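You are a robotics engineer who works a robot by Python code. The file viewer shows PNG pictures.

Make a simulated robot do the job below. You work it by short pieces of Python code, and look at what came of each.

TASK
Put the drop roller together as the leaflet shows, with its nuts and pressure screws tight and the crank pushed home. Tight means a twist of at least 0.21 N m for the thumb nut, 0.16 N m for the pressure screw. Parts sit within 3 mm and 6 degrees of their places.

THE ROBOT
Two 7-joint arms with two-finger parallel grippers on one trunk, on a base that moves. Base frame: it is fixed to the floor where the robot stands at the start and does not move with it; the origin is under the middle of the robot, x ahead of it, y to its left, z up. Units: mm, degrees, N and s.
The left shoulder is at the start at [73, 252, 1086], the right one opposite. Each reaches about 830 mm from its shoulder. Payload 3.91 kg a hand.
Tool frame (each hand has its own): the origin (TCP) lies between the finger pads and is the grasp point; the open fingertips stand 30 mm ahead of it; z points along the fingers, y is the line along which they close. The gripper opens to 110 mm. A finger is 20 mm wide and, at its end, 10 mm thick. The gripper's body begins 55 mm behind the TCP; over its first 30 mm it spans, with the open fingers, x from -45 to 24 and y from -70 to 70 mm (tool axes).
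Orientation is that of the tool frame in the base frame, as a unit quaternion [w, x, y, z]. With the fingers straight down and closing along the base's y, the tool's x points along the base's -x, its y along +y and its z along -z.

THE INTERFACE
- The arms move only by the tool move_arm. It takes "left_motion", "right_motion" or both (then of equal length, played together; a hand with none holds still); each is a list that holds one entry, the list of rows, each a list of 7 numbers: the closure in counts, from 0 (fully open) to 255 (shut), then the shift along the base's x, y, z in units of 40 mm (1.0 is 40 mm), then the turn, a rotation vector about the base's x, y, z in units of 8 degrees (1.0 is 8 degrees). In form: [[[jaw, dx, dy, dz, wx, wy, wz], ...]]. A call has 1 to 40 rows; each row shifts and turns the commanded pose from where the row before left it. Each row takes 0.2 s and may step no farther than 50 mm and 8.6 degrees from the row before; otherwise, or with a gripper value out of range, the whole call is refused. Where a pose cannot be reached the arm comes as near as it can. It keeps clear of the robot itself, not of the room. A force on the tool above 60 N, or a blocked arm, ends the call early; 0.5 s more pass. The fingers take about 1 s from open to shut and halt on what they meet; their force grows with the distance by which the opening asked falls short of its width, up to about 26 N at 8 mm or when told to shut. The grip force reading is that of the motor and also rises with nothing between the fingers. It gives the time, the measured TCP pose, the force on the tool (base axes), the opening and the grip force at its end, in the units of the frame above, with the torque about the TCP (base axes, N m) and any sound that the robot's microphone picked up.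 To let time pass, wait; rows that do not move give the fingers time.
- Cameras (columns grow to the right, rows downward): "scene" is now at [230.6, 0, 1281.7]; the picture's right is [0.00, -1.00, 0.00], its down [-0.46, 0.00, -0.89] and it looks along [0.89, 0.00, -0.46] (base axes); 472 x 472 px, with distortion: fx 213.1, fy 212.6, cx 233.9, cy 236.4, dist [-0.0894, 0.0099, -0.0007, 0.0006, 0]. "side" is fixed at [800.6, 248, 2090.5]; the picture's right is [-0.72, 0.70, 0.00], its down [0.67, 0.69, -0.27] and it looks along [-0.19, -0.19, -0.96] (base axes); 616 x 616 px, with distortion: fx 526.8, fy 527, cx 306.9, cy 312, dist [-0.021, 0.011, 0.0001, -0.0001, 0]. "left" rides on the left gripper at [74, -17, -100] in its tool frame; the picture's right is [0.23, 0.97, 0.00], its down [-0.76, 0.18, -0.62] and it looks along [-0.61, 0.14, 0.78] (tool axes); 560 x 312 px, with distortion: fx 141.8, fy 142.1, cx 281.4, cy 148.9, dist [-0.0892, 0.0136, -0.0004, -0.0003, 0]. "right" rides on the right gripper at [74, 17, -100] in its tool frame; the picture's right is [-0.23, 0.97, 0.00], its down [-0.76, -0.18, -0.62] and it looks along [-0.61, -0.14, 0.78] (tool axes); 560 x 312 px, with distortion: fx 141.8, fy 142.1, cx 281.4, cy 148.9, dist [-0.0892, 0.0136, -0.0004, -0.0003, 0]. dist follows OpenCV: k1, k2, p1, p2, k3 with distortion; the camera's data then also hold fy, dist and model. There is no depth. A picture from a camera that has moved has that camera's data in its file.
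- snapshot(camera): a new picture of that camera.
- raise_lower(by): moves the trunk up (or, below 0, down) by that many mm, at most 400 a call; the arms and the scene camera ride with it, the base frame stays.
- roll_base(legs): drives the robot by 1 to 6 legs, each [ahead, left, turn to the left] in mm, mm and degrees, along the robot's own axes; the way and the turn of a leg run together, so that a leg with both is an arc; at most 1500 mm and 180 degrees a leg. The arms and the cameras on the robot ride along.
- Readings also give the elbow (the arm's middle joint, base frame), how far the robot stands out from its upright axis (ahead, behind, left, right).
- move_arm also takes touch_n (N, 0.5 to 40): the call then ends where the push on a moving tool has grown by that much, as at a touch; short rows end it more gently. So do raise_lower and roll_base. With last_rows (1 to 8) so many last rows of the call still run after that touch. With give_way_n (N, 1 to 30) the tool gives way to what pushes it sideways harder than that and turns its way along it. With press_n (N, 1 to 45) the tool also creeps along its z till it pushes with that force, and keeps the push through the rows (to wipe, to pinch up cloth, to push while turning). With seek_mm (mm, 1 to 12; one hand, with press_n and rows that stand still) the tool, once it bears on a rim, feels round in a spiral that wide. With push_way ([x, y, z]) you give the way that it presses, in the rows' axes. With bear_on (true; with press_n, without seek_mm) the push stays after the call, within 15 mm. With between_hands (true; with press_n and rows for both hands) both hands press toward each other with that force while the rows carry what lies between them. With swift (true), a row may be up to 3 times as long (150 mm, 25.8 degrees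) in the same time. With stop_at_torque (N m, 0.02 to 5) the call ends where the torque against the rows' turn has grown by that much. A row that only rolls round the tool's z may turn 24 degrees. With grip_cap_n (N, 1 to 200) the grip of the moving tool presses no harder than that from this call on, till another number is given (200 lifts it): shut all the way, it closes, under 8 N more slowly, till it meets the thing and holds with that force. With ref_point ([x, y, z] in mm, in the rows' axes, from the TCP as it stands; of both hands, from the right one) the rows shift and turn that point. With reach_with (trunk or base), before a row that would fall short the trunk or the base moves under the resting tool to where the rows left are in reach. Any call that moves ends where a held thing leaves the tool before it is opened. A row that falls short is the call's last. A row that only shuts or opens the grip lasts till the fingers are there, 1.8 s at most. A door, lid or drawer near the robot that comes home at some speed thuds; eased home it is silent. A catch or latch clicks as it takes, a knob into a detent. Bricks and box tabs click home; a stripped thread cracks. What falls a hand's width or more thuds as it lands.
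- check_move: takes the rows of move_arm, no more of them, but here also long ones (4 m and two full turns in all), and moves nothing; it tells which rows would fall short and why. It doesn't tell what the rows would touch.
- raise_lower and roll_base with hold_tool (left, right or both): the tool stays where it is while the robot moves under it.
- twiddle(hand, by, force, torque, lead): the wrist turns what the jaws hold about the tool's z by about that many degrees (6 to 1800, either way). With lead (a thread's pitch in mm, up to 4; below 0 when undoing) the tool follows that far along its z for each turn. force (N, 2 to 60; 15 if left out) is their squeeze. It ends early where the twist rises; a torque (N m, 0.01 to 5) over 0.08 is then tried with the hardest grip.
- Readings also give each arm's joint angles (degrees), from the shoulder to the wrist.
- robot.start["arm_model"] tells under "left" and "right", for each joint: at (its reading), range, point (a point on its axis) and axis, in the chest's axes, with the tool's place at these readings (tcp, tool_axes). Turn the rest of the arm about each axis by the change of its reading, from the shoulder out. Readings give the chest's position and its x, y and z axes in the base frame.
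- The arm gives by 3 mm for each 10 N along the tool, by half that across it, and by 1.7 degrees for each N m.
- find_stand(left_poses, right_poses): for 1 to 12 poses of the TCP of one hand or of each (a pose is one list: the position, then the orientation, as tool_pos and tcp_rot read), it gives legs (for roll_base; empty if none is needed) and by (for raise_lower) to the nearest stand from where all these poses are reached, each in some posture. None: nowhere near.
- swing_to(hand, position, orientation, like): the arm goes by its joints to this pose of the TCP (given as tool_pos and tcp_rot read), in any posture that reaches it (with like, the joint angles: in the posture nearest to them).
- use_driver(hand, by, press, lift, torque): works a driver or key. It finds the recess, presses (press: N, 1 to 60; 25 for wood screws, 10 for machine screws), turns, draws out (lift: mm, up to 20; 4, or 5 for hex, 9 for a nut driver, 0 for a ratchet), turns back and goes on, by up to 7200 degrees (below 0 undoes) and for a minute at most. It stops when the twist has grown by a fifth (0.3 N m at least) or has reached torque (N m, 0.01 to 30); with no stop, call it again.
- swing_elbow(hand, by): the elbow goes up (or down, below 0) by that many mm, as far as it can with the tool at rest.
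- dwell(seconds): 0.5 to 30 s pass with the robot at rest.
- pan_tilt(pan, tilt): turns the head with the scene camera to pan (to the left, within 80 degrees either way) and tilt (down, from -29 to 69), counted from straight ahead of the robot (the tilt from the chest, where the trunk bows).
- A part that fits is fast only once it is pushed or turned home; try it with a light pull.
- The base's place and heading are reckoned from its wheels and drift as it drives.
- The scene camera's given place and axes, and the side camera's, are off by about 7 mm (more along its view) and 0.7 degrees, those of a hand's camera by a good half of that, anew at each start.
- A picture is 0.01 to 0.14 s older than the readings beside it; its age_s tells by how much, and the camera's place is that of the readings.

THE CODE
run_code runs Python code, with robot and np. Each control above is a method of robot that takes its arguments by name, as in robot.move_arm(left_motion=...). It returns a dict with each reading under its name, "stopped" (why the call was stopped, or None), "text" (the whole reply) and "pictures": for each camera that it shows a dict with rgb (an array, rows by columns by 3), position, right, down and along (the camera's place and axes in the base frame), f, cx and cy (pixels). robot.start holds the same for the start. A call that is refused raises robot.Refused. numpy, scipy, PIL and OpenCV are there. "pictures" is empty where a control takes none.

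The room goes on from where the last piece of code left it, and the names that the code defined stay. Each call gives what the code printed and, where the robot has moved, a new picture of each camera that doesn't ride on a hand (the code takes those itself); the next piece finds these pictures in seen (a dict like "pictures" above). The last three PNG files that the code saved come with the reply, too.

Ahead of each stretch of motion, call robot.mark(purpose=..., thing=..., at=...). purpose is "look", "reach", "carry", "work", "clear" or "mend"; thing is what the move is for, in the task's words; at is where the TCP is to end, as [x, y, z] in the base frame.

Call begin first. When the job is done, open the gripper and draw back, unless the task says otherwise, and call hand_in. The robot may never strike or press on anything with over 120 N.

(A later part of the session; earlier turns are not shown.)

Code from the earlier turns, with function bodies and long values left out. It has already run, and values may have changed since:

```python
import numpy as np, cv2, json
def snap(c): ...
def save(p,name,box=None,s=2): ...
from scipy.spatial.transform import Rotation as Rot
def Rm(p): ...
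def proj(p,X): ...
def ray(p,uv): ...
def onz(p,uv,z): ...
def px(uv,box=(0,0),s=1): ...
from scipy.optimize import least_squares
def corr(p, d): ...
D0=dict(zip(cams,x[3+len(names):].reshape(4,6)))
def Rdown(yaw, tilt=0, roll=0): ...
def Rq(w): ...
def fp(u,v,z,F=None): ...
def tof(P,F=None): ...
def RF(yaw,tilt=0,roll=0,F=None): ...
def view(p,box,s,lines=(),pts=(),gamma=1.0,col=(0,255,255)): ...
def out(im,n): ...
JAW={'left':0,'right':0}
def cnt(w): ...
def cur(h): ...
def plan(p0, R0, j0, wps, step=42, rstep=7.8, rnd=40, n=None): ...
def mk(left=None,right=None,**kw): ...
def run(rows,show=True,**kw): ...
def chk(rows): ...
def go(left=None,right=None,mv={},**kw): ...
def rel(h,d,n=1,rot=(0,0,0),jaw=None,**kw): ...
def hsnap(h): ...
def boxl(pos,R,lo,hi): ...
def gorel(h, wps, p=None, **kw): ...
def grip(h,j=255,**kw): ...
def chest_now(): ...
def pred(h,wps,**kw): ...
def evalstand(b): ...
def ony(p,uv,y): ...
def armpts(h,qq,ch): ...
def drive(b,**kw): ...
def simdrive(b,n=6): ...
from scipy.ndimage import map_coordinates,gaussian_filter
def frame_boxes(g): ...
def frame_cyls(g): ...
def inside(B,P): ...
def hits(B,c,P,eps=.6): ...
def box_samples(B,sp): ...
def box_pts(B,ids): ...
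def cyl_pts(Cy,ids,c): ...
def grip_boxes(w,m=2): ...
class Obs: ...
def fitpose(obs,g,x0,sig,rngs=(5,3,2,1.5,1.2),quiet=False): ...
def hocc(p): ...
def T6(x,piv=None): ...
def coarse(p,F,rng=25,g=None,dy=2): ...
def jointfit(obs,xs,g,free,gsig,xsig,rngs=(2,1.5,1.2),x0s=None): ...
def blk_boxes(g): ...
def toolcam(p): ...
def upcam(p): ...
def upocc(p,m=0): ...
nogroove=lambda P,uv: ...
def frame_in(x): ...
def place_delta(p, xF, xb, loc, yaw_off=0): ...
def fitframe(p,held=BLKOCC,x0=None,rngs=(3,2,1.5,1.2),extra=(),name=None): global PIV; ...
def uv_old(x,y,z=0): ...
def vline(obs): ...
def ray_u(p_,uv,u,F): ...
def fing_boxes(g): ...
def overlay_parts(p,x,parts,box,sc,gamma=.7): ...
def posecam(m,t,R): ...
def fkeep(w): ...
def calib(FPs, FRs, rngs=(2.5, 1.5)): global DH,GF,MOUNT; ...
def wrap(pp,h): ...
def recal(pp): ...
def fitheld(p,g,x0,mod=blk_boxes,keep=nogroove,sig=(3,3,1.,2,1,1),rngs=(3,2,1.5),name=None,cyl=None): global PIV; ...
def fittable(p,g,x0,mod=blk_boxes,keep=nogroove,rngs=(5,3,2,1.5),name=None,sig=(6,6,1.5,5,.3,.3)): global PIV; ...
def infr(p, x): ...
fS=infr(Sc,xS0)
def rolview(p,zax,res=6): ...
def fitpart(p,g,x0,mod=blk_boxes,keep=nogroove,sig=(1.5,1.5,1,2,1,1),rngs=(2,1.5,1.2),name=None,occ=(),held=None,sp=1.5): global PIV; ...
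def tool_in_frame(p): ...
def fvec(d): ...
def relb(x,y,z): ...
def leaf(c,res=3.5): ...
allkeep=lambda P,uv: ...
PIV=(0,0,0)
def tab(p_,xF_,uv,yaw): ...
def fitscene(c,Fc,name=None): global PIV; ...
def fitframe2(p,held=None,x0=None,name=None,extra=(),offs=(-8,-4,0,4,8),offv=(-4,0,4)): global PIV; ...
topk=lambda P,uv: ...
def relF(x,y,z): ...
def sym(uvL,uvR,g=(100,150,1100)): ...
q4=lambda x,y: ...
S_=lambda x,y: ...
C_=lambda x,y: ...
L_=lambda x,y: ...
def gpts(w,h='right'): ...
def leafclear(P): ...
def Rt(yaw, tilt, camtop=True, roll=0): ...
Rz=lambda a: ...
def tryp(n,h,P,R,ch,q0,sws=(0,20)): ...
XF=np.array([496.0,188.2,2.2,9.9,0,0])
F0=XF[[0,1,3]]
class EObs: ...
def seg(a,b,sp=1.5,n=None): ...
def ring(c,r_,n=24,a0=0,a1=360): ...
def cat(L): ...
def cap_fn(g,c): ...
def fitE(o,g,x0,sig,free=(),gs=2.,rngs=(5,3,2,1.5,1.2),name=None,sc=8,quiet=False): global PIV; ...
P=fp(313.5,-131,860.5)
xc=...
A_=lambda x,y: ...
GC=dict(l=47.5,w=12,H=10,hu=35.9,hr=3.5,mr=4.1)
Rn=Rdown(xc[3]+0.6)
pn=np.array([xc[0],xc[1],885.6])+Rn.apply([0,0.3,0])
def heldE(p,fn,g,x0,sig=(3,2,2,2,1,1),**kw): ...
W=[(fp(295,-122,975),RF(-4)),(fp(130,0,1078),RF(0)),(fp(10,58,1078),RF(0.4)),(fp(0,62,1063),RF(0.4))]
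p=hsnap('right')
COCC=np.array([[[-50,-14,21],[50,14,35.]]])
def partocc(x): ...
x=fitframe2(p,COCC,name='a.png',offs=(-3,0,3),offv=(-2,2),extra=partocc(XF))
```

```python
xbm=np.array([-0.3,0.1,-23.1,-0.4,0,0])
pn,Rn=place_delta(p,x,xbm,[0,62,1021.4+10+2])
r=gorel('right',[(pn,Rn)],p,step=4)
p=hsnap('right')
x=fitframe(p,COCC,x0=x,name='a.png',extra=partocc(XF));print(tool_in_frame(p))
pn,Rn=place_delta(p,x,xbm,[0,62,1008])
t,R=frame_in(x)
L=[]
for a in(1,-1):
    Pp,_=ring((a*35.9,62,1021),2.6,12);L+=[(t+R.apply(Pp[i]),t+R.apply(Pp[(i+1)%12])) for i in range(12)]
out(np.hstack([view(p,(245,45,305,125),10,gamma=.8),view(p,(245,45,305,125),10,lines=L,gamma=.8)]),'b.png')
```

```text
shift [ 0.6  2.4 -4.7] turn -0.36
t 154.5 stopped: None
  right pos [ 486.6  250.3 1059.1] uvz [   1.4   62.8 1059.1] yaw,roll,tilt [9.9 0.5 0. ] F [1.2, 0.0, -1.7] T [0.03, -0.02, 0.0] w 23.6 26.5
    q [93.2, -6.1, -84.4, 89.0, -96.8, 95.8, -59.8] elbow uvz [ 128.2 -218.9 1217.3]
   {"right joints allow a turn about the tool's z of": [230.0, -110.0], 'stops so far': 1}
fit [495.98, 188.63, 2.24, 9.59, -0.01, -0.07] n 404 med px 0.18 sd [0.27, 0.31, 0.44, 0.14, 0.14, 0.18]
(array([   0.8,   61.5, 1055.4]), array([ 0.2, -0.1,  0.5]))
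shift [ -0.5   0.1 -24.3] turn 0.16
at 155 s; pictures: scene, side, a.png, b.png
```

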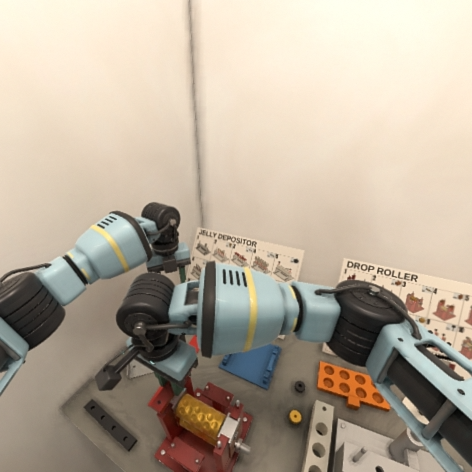

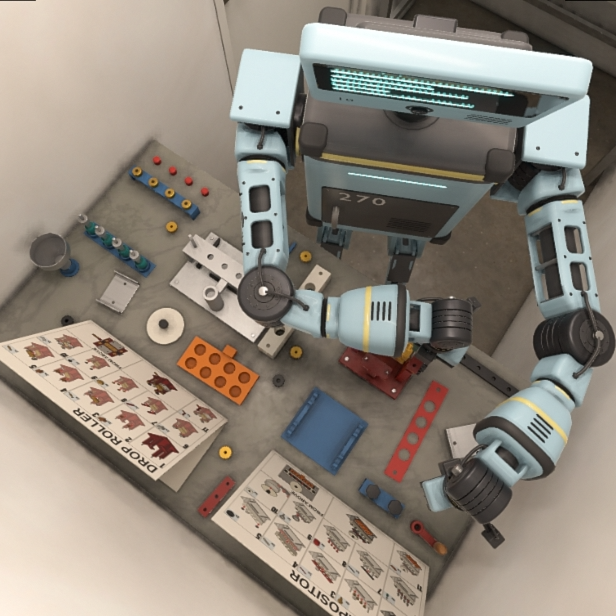

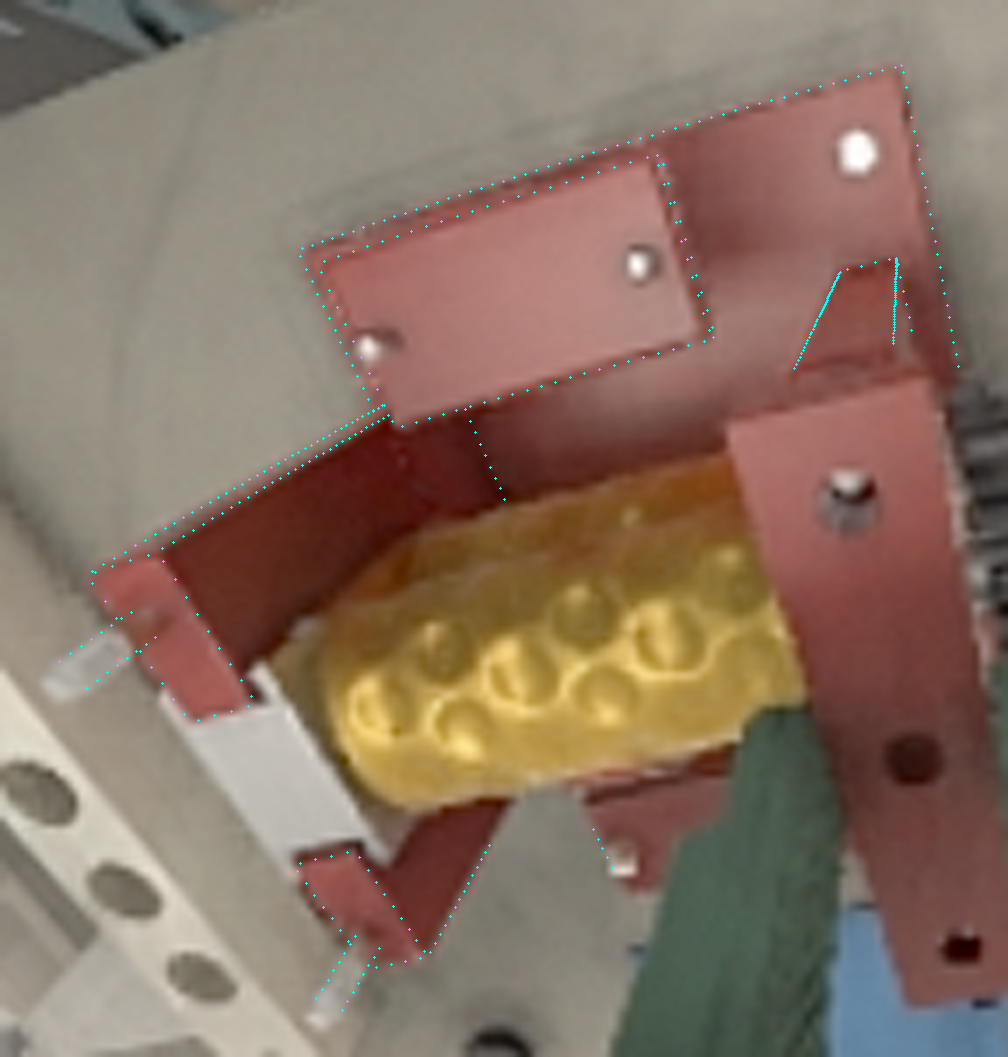

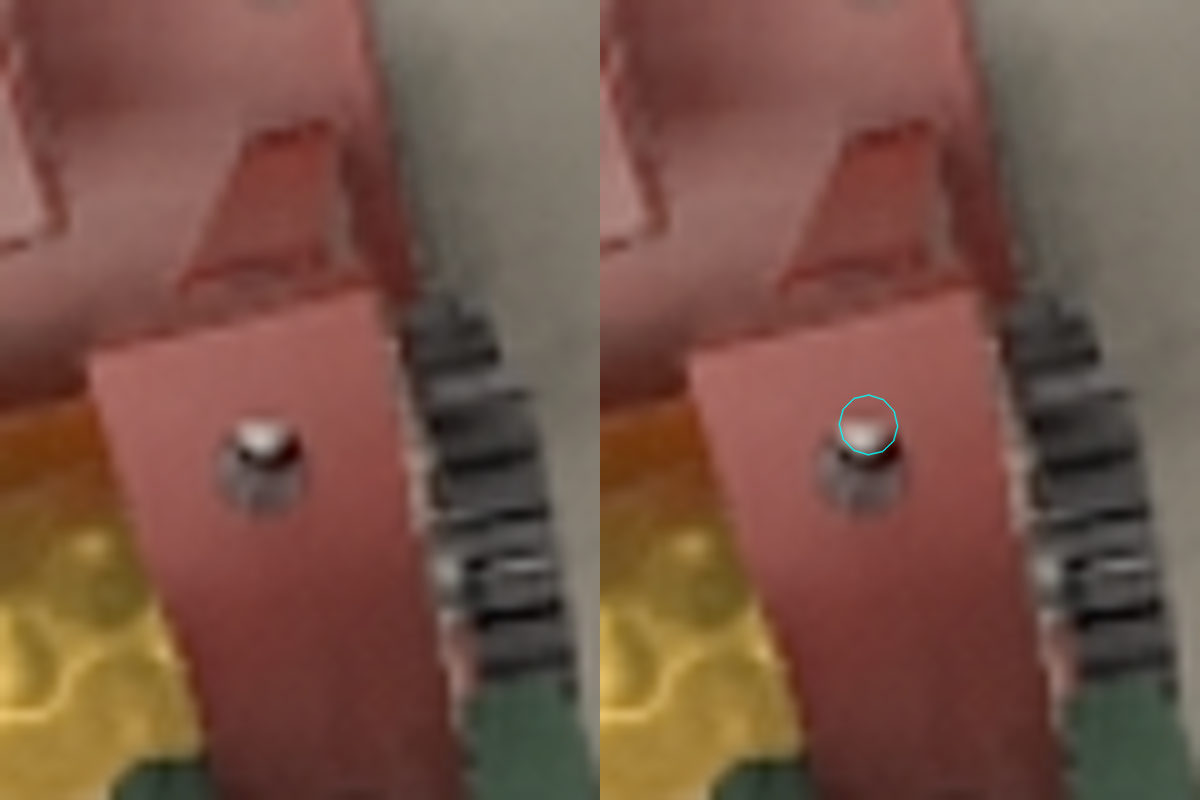

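```python
d=pn-p['tp']
rows=[[255,d[0]/40,d[1]/40,-1/40,0,0,0]]+[[255,0,0,-2/40,0,0,0]]*3+[[255,0,0,-4.5/40,0,0,0]]*4
r=run({'right':rows},touch_n=6)
p=hsnap('right')
x=fitframe(p,COCC,x0=x,extra=partocc(XF));print(tool_in_frame(p))
xb,_=heldE(p,cap_fn,GC,[-.45,0,-23,-.5,0,0],rngs=(3,2,1.5,1.2))
out(view(p,(200,30,340,190),7,gamma=.8),'a.png')
```

```text
t 156.5 stopped: None
  right pos [ 484.1  250.5 1032. ] uvz [  -1.    63.4 1032. ] yaw,roll,tilt [9.9 0.5 0. ] F [-0.5, 0.1, -0.5] T [0.03, 0.03, -0.02] w 23.6 25.9
    q [91.2, -6.1, -86.6, 88.7, -98.7, 93.8, -60.0] elbow uvz [ 128.  -216.9 1204.8]
   {"right joints allow a turn about the tool's z of": [240.0, -110.0], 'stops so far': 1}
fit [495.53, 189.02, 1.59, 9.72, -0.21, -0.04] n 368 med px 0.15 sd [0.19, 0.19, 0.31, 0.12, 0.1, 0.14]
(array([   0.3,   61.9, 1031.3]), array([0.1, 0.1, 0.5]))
fit [-0.45, 0.39, -22.47, -0.74, 0.85, -0.22] {} n 160 med 0.24 sd [0.28, 0.2, 0.74, 0.29, 0.79, 1.22]
at 157 s; pictures: scene, side, a.png
```

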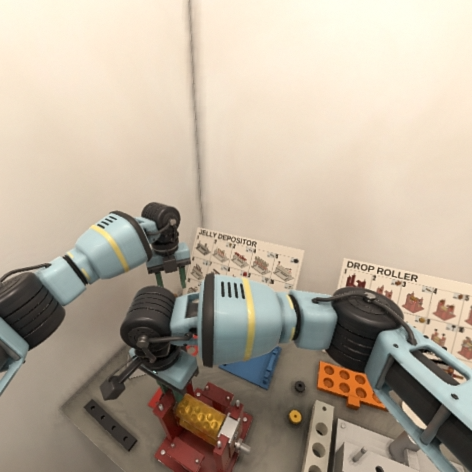

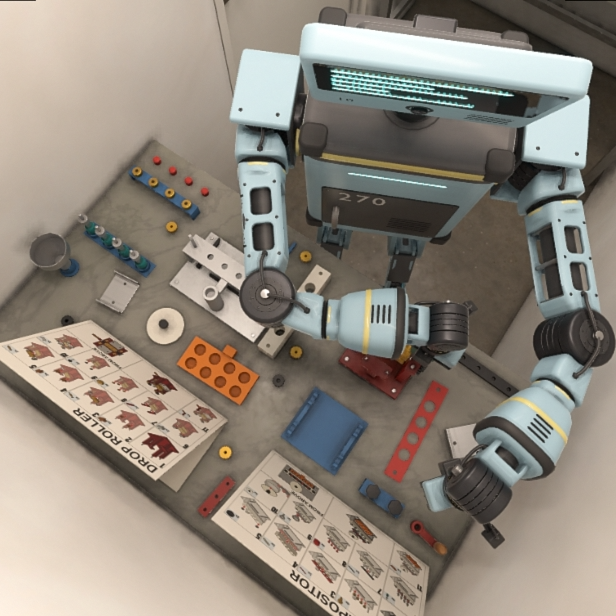

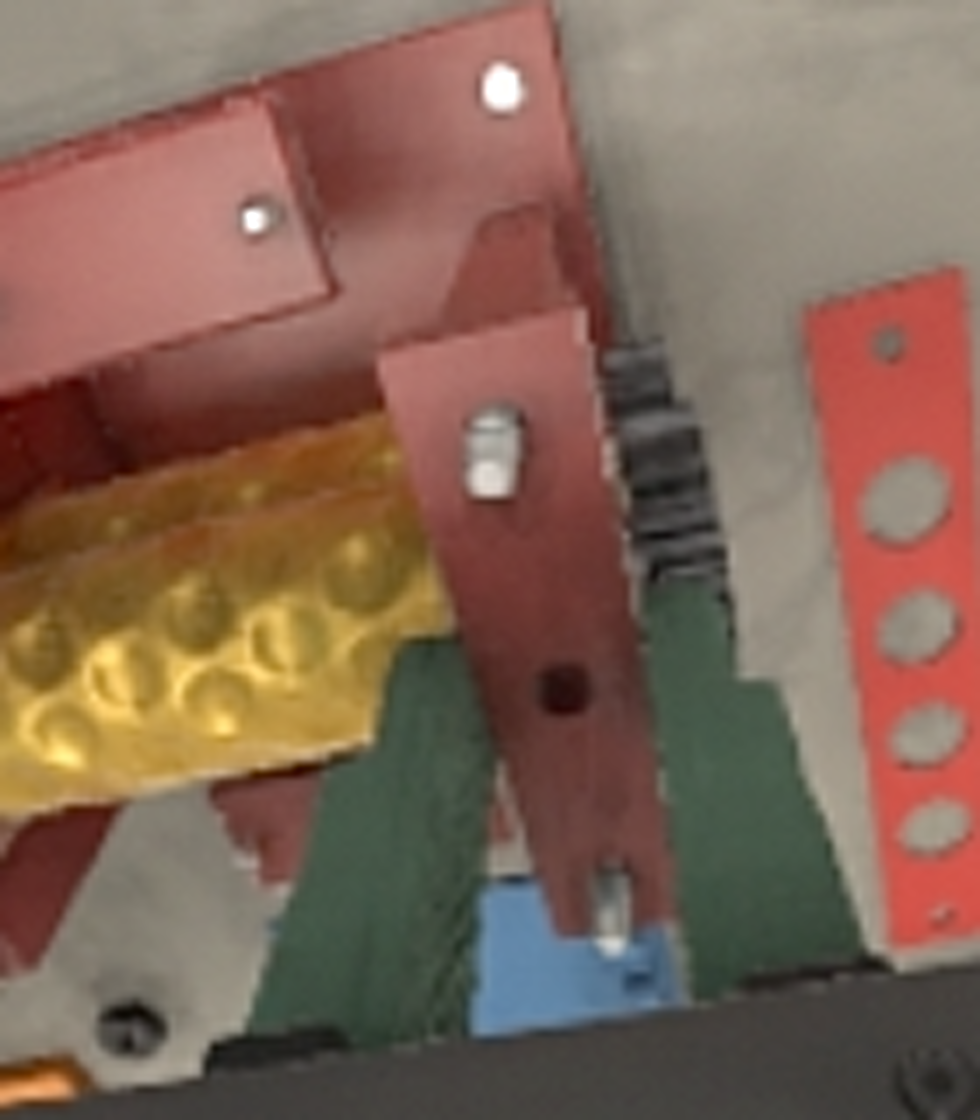

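```python
r=rel('right',[0,0,-2],n=1,touch_n=6)
robot.mark(purpose='clear',thing='red cap',at=fp(0,62,1075).round().tolist())
j=cnt(42)
r=run({'right':[[j,0,0,0,0,0,0],[j,0,0,.3,0,0,0],[j,0,0,.6,0,0,0],[j,0,0,.2,0,0,0]]})
p=hsnap('right')
def capocc(x,vs=(62,)):
    t,R=frame_in(x);return [(t,R,np.array([((-49,v-13,995),(49,v+13,1006)) for v in vs],float))]
x=fitframe(p,None,x0=x,extra=partocc(XF)+capocc(XF));print(tool_in_frame(p))
def partE(p,fn,g,x0,sig,**kw):
    c=infr(p,p['xF']);t,R=frame_in(p['xF']);oc=[(R.inv().apply(p['tp']-t),R.inv()*p['tR'],grip_boxes(p['w']))]+list(kw.pop('occ',()))
    return fitE(EObs(c,fn,oc,kw.pop('keep',None)),g,x0,sig,**kw)
noholes=lambda P,uv:~((np.abs(np.abs(P[:,0])-35.9)<5)&(np.abs(P[:,1])<5))
xc,_=partE(p,cap_fn,GC,[0,62,1005.2,0,0,0],[2,2,3,2,2,1],keep=noholes,rngs=(3,2,1.5),name='a.png')
```

```text
t 157.0 stopped: None
  right pos [ 484.1  250.5 1032. ] uvz [  -1.    63.4 1032. ] yaw,roll,tilt [9.9 0.5 0. ] F [0.4, 0.1, 4.9] T [-0.06, 0.0, -0.01] w 23.6 26.0
    q [91.2, -6.1, -86.6, 88.7, -98.7, 93.7, -60.1] elbow uvz [ 128.  -216.9 1204.8]
   {"right joints allow a turn about the tool's z of": [240.0, -110.0], 'stops so far': 1}
t 158.9 stopped: None
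  right pos [ 484.4  251.8 1074.6] uvz [  -0.5   64.6 1074.6] yaw,roll,tilt [9.9 0.5 0. ] F [-0.1, 0.3, 0.4] T [0.03, 0.01, 0.0] w 41.8 0.0
    q [94.9, -6.5, -83.1, 89.0, -95.1, 97.0, -59.5] elbow uvz [ 126.7 -215.1 1228.9]
   {"right joints allow a turn about the tool's z of": [230.0, -110.0], 'stops so far': 1}
fit [497.19, 188.87, 0.67, 9.28, 0.08, -0.09] n 405 med px 0.18 sd [0.24, 0.25, 0.47, 0.15, 0.14, 0.19]
(array([  -1.9,   62.4, 1073.6]), array([ 0.5, -0.2,  0.5]))
fit [0.09, 62.41, 1005.24, 0.47, -4.33, -0.16] {} n 157 med 0.26 sd [0.34, 0.2, 1.09, 0.39, 1.47, 1.09]
at 159 s; pictures: scene, side, a.png
```

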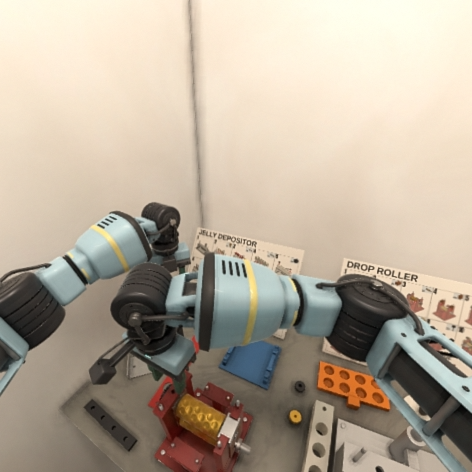

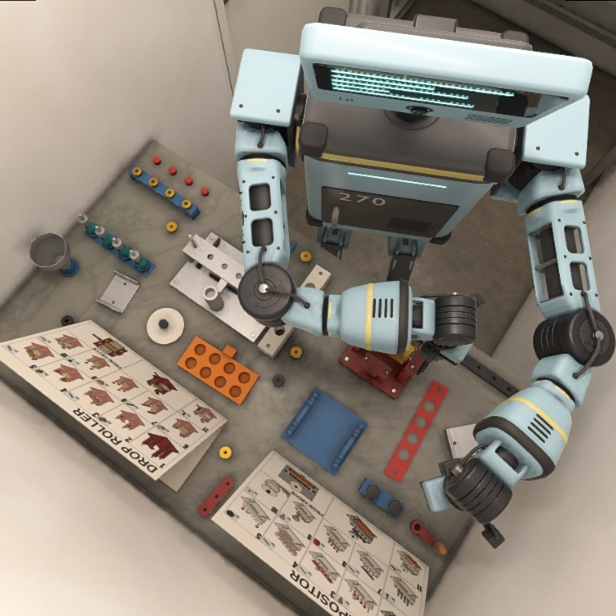

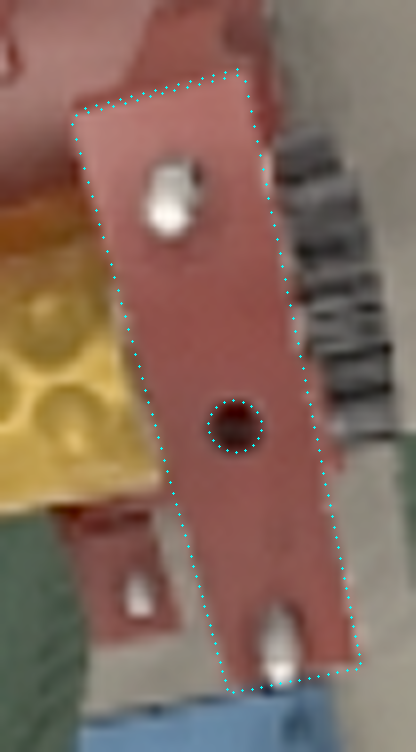

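```python
k2=lambda P,uv:noholes(P,uv)&(P[:,0]>-47)
for z0 in(1005,1008):
    xc,_=partE(p,cap_fn,GC,[0,62,z0,0,0,0],[1,2,3,2,2,.5],keep=k2,rngs=(2,1.5,1.2))
xc,_=partE(p,cap_fn,GC,[0,62,1007,0,0,0],[1,2,3,2,.2,.5],keep=k2,rngs=(2,1.5,1.2),name='a.png',sc=12)
c=corr(snap('scene'),D0['scene']);save(c,'b.png',box=(140,360,260,472),s=9)
```

```text
fit [-0.01, 62.53, 1006.32, 0.05, -0.72, -0.01] {} n 124 med 0.19 sd [0.73, 0.23, 1.62, 0.37, 1.54, 0.5]
fit [-0.17, 62.57, 1006.61, 0.09, -1.0, 0.0] {} n 125 med 0.2 sd [0.79, 0.23, 1.71, 0.35, 1.59, 0.5]
fit [-0.21, 62.61, 1006.93, -0.06, -0.01, -0.0] {} n 123 med 0.19 sd [0.73, 0.2, 1.35, 0.31, 0.2, 0.5]
at 159 s; pictures: a.png, b.png
```

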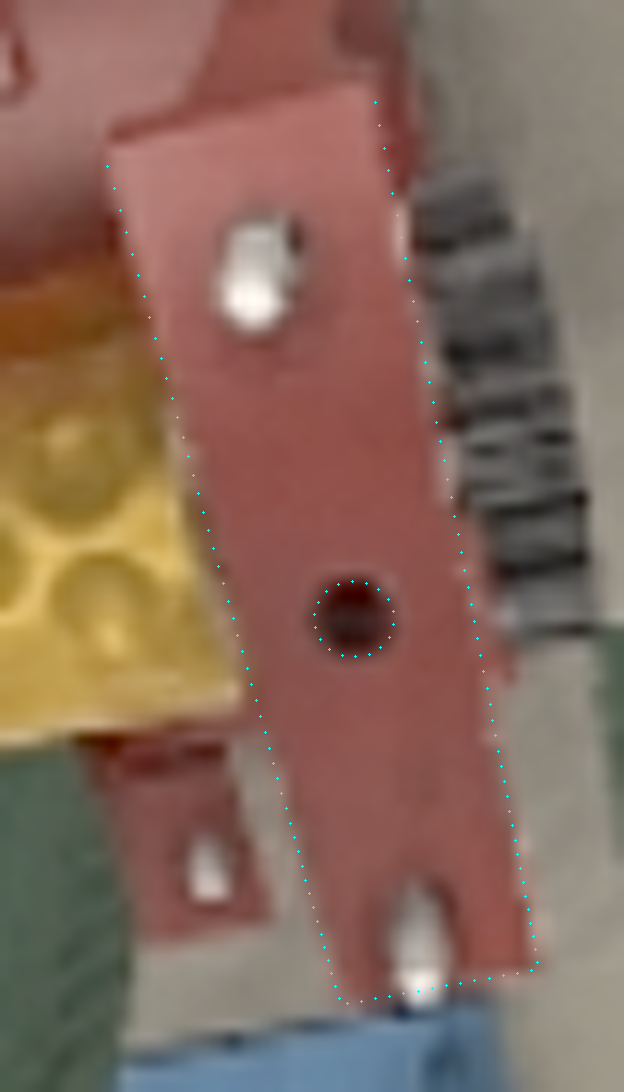

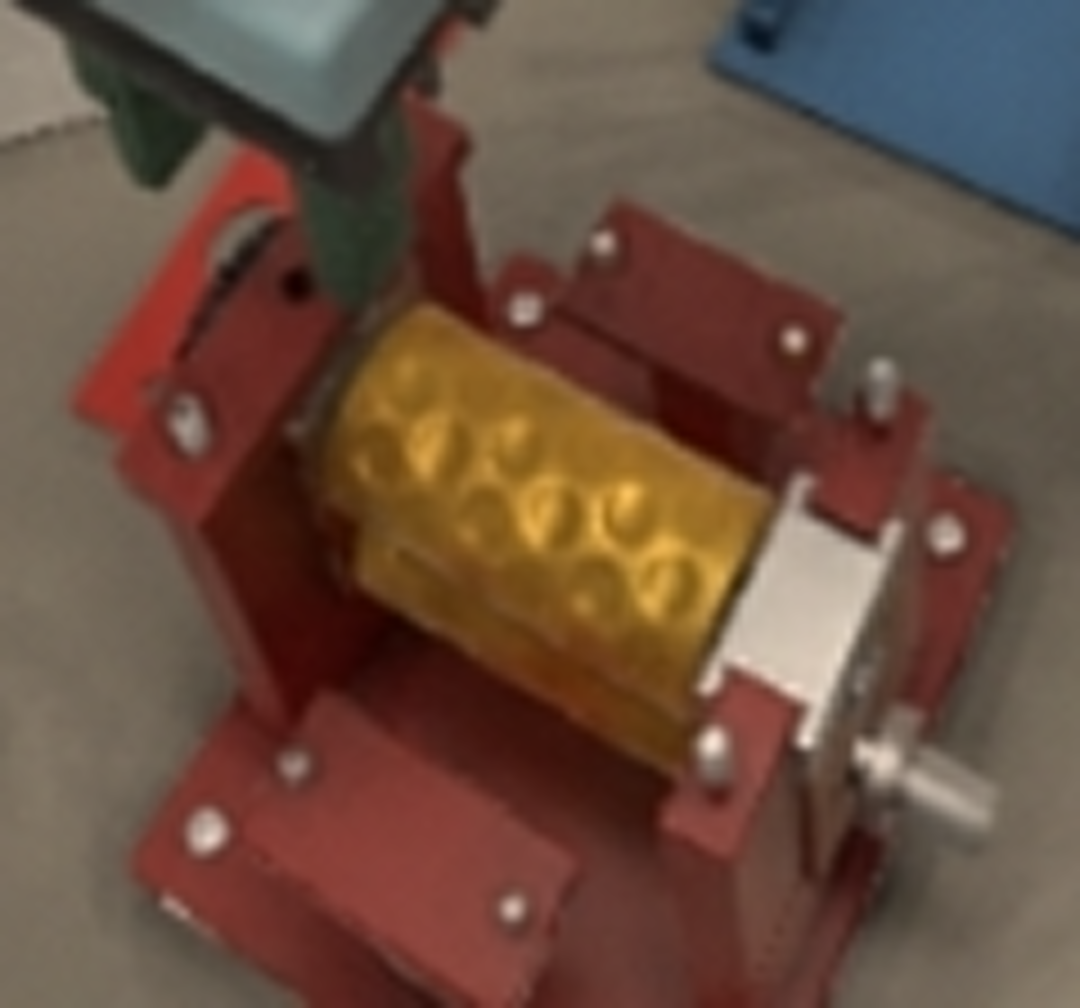

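```python
GC['H']=11.5
XF=np.array([496.2,188.8,1.6,9.65,0,0]);F0=XF[[0,1,3]]
def FW(P,R): return (fp(*P)+[0,0,XF[2]],Rz(F0[2])*R)   # frame pose -> base pose
Ry=lambda a:Rot.from_euler('y',a,degrees=True)
TL=38
Rs=lambda s:Ry(-TL*s)*Rdown(-180*s)
Rg2=Rs(1);print((Rg2*Rt(0,TL).inv()).magnitude())
tcp2=np.array([487,-149.3,852.7])-Rg2.apply([-10,0,30]);pre2=tcp2-Rg2.apply([0,0,135]);print(tcp2,pre2)
W=[FW((70,5,1082),Rs(.3))+(cnt(52),),FW((190,-85,1078),Rs(.6))+(cnt(62),),FW((320,-147,1050),Rs(.93))+(cnt(74),),FW(pre2,Rg2)+(cnt(74),)]
Q,E=pred('right',W);rows=mk(right=W);print(len(rows['right']),chk(rows))
def pathclear(h,W,w=76,**kw):
    return np.array([leafclear(tof(p_+R_.apply(gpts(w,h)))-[0,0,XF[2]]) for p_,R_,_ in plan(*cur(h),JAW[h],W,**kw)]).min(0)
print(pathclear('right',W))
print(leafclear(tcp2+Rg2.apply(gpts(74))))
Q,E=pred('right',W+[FW(tcp2,Rg2)])
```

```text
0.0
[ 476.4 -149.3  882.5] [ 393.3 -149.3  988.9]
right elbow v range -453.0 -220.0 z min 1153.0 end [ 182.7 -443.2 1152.9] q end [  78.7   34.1  -77.9   87.5 -144.6   81.9   80.7] margin [74. 18. 63. 34. 19. 12. 91.]
26 every row is in reach
[11.7 12.2]
[6.  5.2]
right elbow v range -453.0 -220.0 z min 1119.0 end [ 168.3 -376.3 1118.8] q end [  74.2   21.7  -79.6   51.  -145.7   57.8   70.5] margin [74. 18. 63. 34. 18. 12. 92.]
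at 159 s; pictures: scene, side
```

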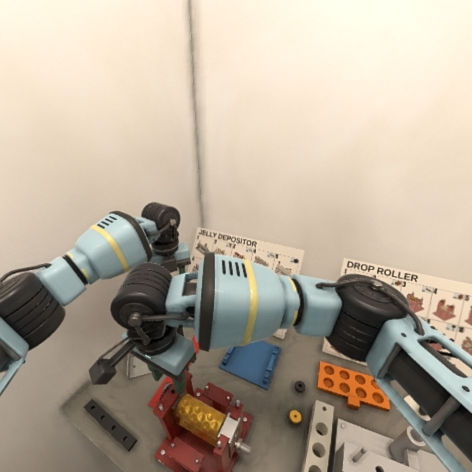

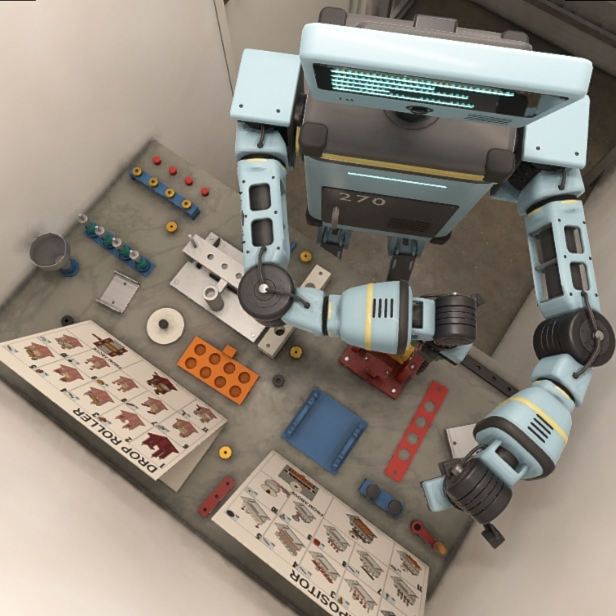

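```python
robot.mark(purpose='reach',thing='red cap',at=FW(tcp2,Rg2)[0].round().tolist())
r=go(right=W)
p=hsnap('right');pc2=p
save(p,'a.png',box=(100,0,460,220),s=4)
print(r['text'][:200])
```

```text
t 164.6 stopped: None
  right pos [908.5 106.9 990.2] uvz [ 392.7 -149.9  990.2] yaw,roll,tilt [-169.9   -0.3  -38.1] F [0.7, -0.5, -0.9] T [0.02, -0.01, -0.02] w 74.0 0.1
    q [82.2, 34.7, -83.6, 87.6, -142.0, 79.4, 83.3] elbow uvz [ 184.6 -447.7 1169.6]
   {"right joints allow a turn about the tool's z of": [110.0, -280.0], 'stops so far': 1}
time: 164.6
left_tool_pos: [661.1, 443.9, 1087.5]
left_tcp_rot: [-0.001, 0.863, 0.505, 0.0]
left_wrist_force: [-0.2, 0.7, -0.2]
left_torque: [0.03, 0.01, 0.01]
left_gripper_width: 50.1
left_grip_force
at 165 s; pictures: scene, side, a.png
```

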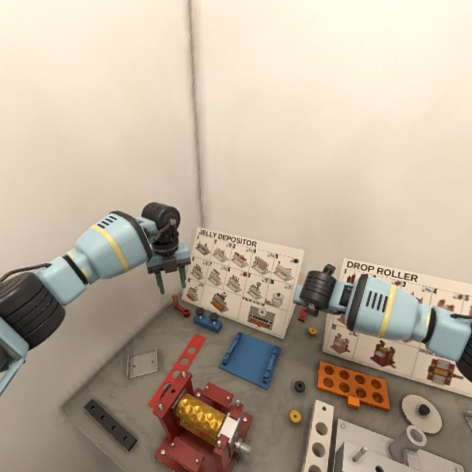

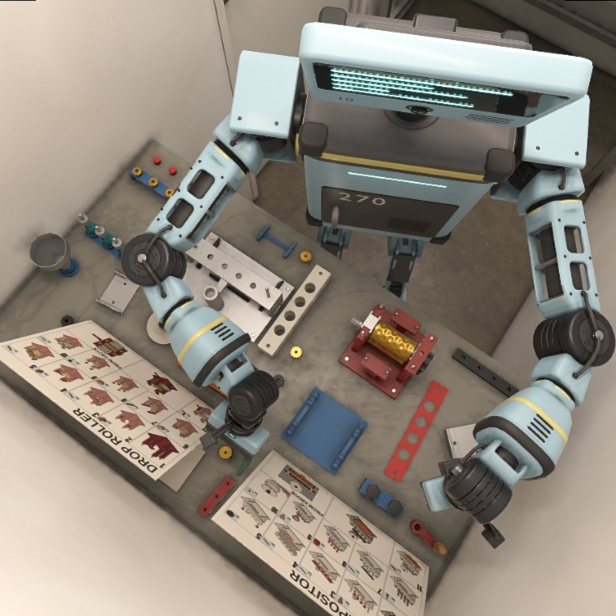

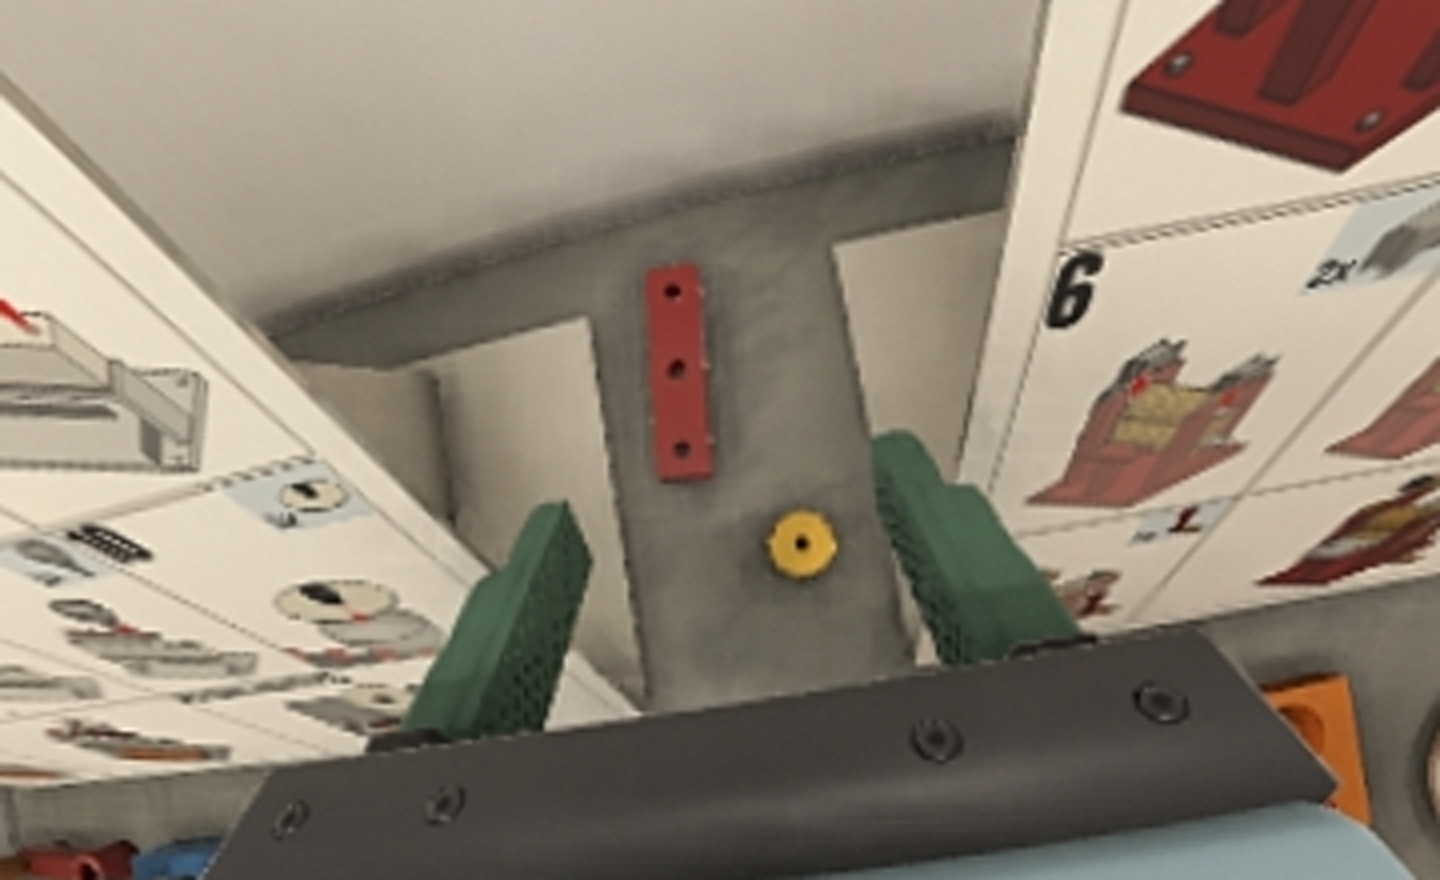

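```python
A_=lambda x,y:px((x,y),(100,0),4)
pf=infr(p,XF);tF,RFm=frame_in(XF)
print('tool in frame',RFm.inv().apply(p['tp']-tF),(RFm.inv()*p['tR']*Rg2.inv()).as_rotvec(degrees=True))
def onplane(c,uv,P0,n):
    d=ray(c,uv);return c['position']+d*((np.array(P0)-c['position'])@n)/(d@n)
nP=np.array([-262,0,151.]);nP/=np.linalg.norm(nP)
for a in((120,205),(250,335),(400,490),(620,692)): print('jelly edge',onplane(pf,A_(*a),(338.5,0,853),nP))
for a in((1047,10),(1020,150),(990,330),(960,475)): print('drop edge',onplane(pf,A_(*a),(344,0,853),nP))
for a in((587,318),(645,690),(833,246),(872,430),(915,650)): print('foot',onz(pf,A_(*a),852))
xc2,_=fitE(EObs(pf,cap_fn,[]),GC,[490,-129.2,861.5,-6.2,0,0],[6,6,1,4,.3,.3],name='a.png',sc=12)
def disc_fn(g,c): return cat([ring((0,0,0),g['r'],40),ring((0,0,0),g['hr'],12)])
xn,GN=fitE(EObs(pf,disc_fn,[]),dict(r=14,hr=3),[404,-171,861,0,0,0],[6,6,.3,.1,.1,.1],free=('r','hr'),name='b.png',sc=20)
Lr=[]
for s in(1,-1): Lr+=boxl(p['tp'],p['tR'],(-22,-54,-70),(22,54,-55))
out(view(p,(140,130,460,230),4.5,lines=Lr),'c.png')
```

```text
tool in frame [ 391.9 -150.1  989.2] [ 0.2 -0.1  0.3]
jelly edge [ 452.6  -85.9 1051. ]
jelly edge [ 441.9  -85.7 1032.4]
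jelly edge [421.7 -83.9 997.3]
jelly edge [354.4 -84.3 880.7]
drop edge [ 451.4 -208.9 1039.3]
drop edge [ 443.3 -208.7 1025.2]
drop edge [ 427.6 -209.6  998. ]
drop edge [ 406.4 -209.9  961.3]
foot [528.2 -88.3 852. ]
foot [349.6 -86.2 852. ]
foot [ 534.3 -207.1  852. ]
foot [ 447.7 -208.5  852. ]
foot [ 348.7 -210.5  852. ]
fit [489.41, -128.13, 861.75, -6.31, -0.02, 0.01] {} n 235 med 0.13 sd [0.53, 0.27, 1.15, 0.42, 0.3, 0.3]
fit [403.15, -169.16, 861.0, 0.0, 0.0, -0.0] {'r': 13.6, 'hr': 2.56} n 52 med 0.07 sd [0.36, 0.38, 0.3, 0.1, 0.1, 0.1, 0.3, 0.49]
at 165 s; pictures: a.png, b.png, c.png
```

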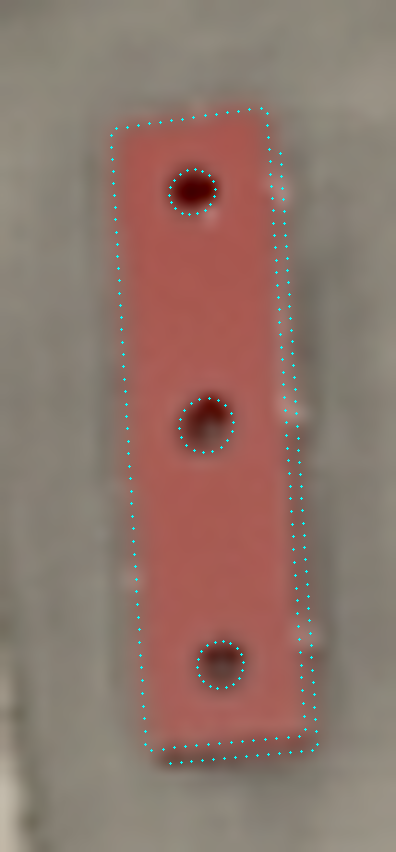

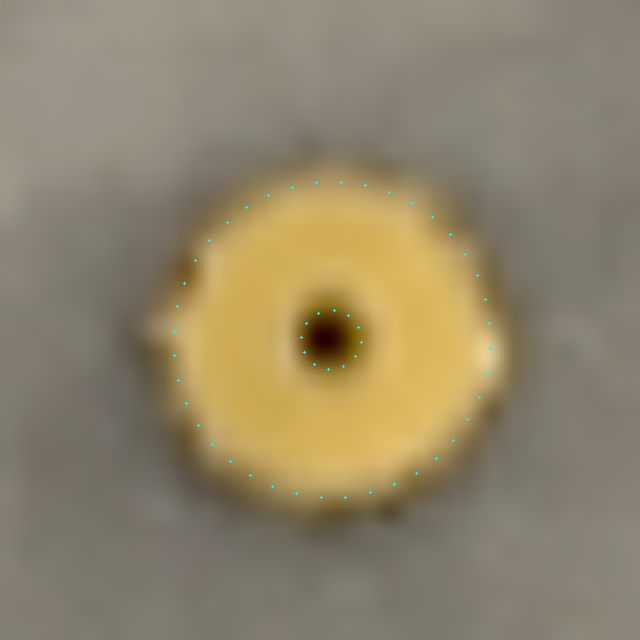

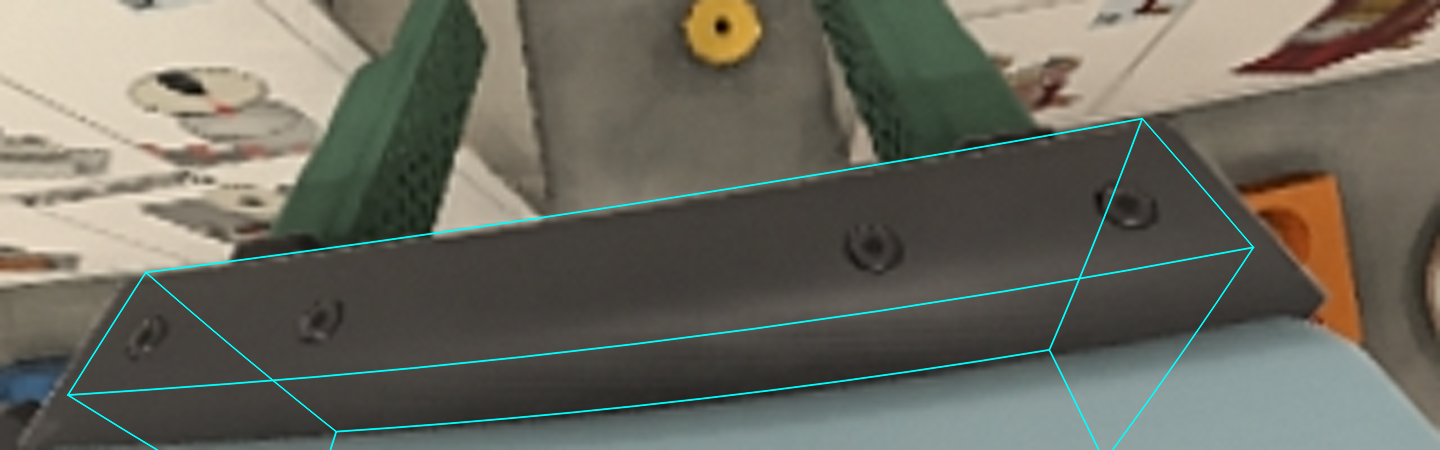

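```python
tc=toolcam(p);B_=lambda x,y:px((x,y),(140,130),4.5)
for n,a in(('R front',(1166,123)),('L front',(131,281))):
    print(n,[onz(tc,B_(*a),z).round(1) for z in(-55,-57)])
for n,a in(('R rail back',(1327,298)),('L rail back',(20,444)),('body R',(1365,352))):
    print(n,[onplane(tc,B_(*a),(x_,0,0),np.array([1.,0,0])).round(1) for x_ in(21,24)])
out(view(p,(0,100,560,312),2.5,lines=boxl(p['tp'],p['tR'],(-22,-56,-110),(22,56,-55))),'a.png')
s=snap('side');sF2=dict(fS);sF2['rgb']=s['rgb']
Rtf=RFm.inv()*p['tR'];tpf=RFm.inv().apply(p['tp']-tF)
out(view(sF2,(185,360,300,490),9,lines=boxl(tpf,Rtf,(-22,-56,-110),(22,56,-55))),'b.png')
```

```text
R front [array([ 20.7,  56.8, -55. ]), array([ 23. ,  54.8, -57. ])]
L front [array([ 20.7, -57.3, -55. ]), array([ 23. , -53.8, -57. ])]
R rail back [array([ 21. ,  56.8, -74.6]), array([ 24. ,  54.3, -75.9])]
L rail back [array([ 21. , -57.7, -74.4]), array([ 24. , -53.2, -75.8])]
body R [array([ 21. ,  56.2, -78.7]), array([ 24. ,  53.7, -79.9])]
at 165 s; pictures: a.png, b.png
```

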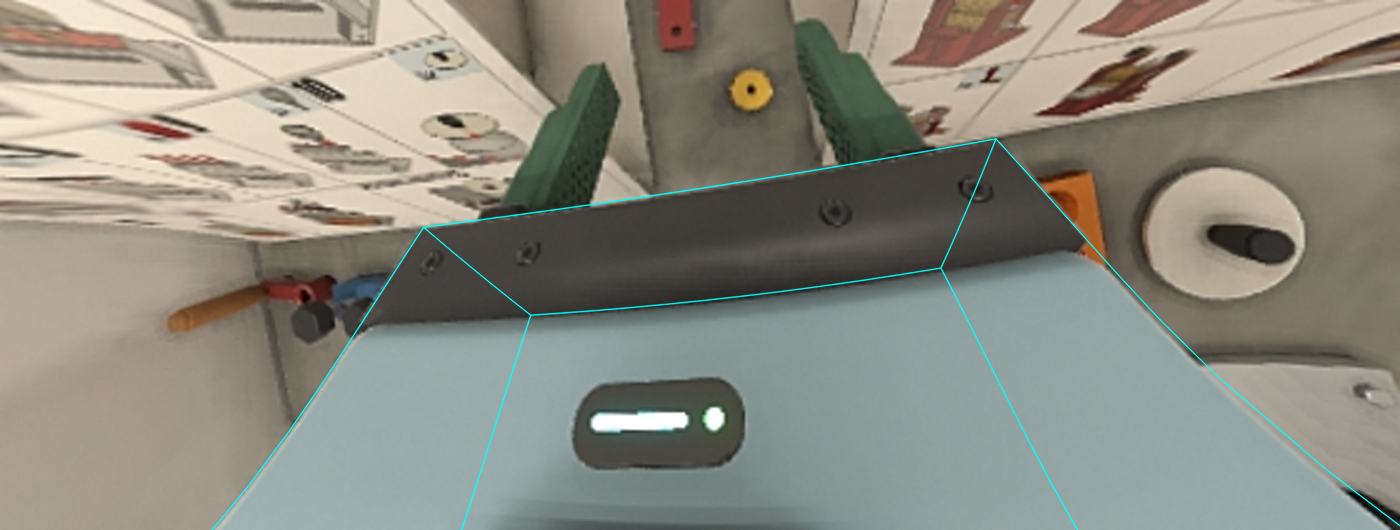

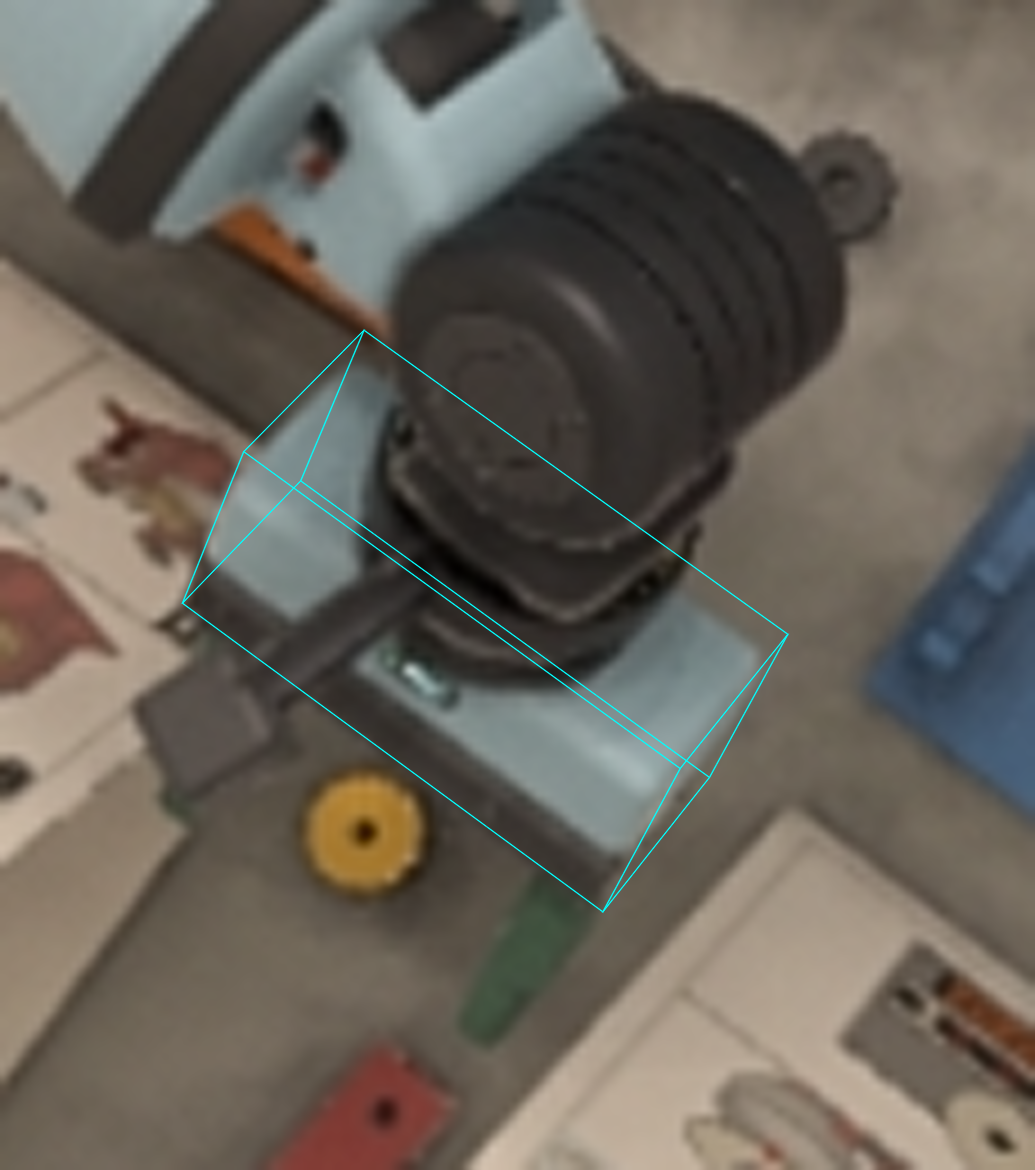

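```python
def FP_(P,R,x=None):
    t,Rf=frame_in(XF if x is None else x);return (t+Rf.apply(P),Rf*R)
tcp2=np.array([487,-147.5,852.7])-Rg2.apply([-10,0,30])
W=[FP_(tcp2-Rg2.apply([0,0,100]),Rg2),FP_(tcp2-Rg2.apply([0,0,50]),Rg2)]
r=gorel('right',W,p,step=20,rnd=10)
p=hsnap('right');pf=infr(p,XF)
xc2,_=fitE(EObs(pf,cap_fn,[(RFm.inv().apply(p['tp']-tF),RFm.inv()*p['tR'],grip_boxes(p['w']))]),GC,[489.4,-128.1,861.7,-6.3,0,0],[4,4,2,3,.3,.3])
print('tool in frame',RFm.inv().apply(p['tp']-tF),(RFm.inv()*p['tR']*Rg2.inv()).as_rotvec(degrees=True))
L=[(np.array([338.5,-85.5,853.]),np.array([489.5,-85.5,1115.])),(np.array([344,-209.3,853.]),np.array([495,-209.3,1115.]))]
out(view(pf,(100,0,470,230),4,lines=L),'a.png')
```

```text
t 166.2 stopped: None
  right pos [961.1 119.4 923.5] uvz [ 446.7 -146.3  923.5] yaw,roll,tilt [-170.4   -0.   -37.7] F [0.2, 0.1, -0.2] T [0.0, 0.0, 0.0] w 74.0 0.0
    q [78.1, 27.7, -84.3, 66.6, -143.3, 66.1, 77.4] elbow uvz [ 180.1 -408.3 1143.4]
   {"right joints allow a turn about the tool's z of": [110.0, -270.0], 'stops so far': 1}
fit [489.36, -129.77, 861.92, -6.13, -0.03, 0.01] {} n 207 med 0.13 sd [0.33, 0.22, 0.85, 0.28, 0.31, 0.3]
tool in frame [ 445.3 -148.7  921.2] [-0.   0.2 -0.1]
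at 166 s; pictures: scene, side, a.png
```

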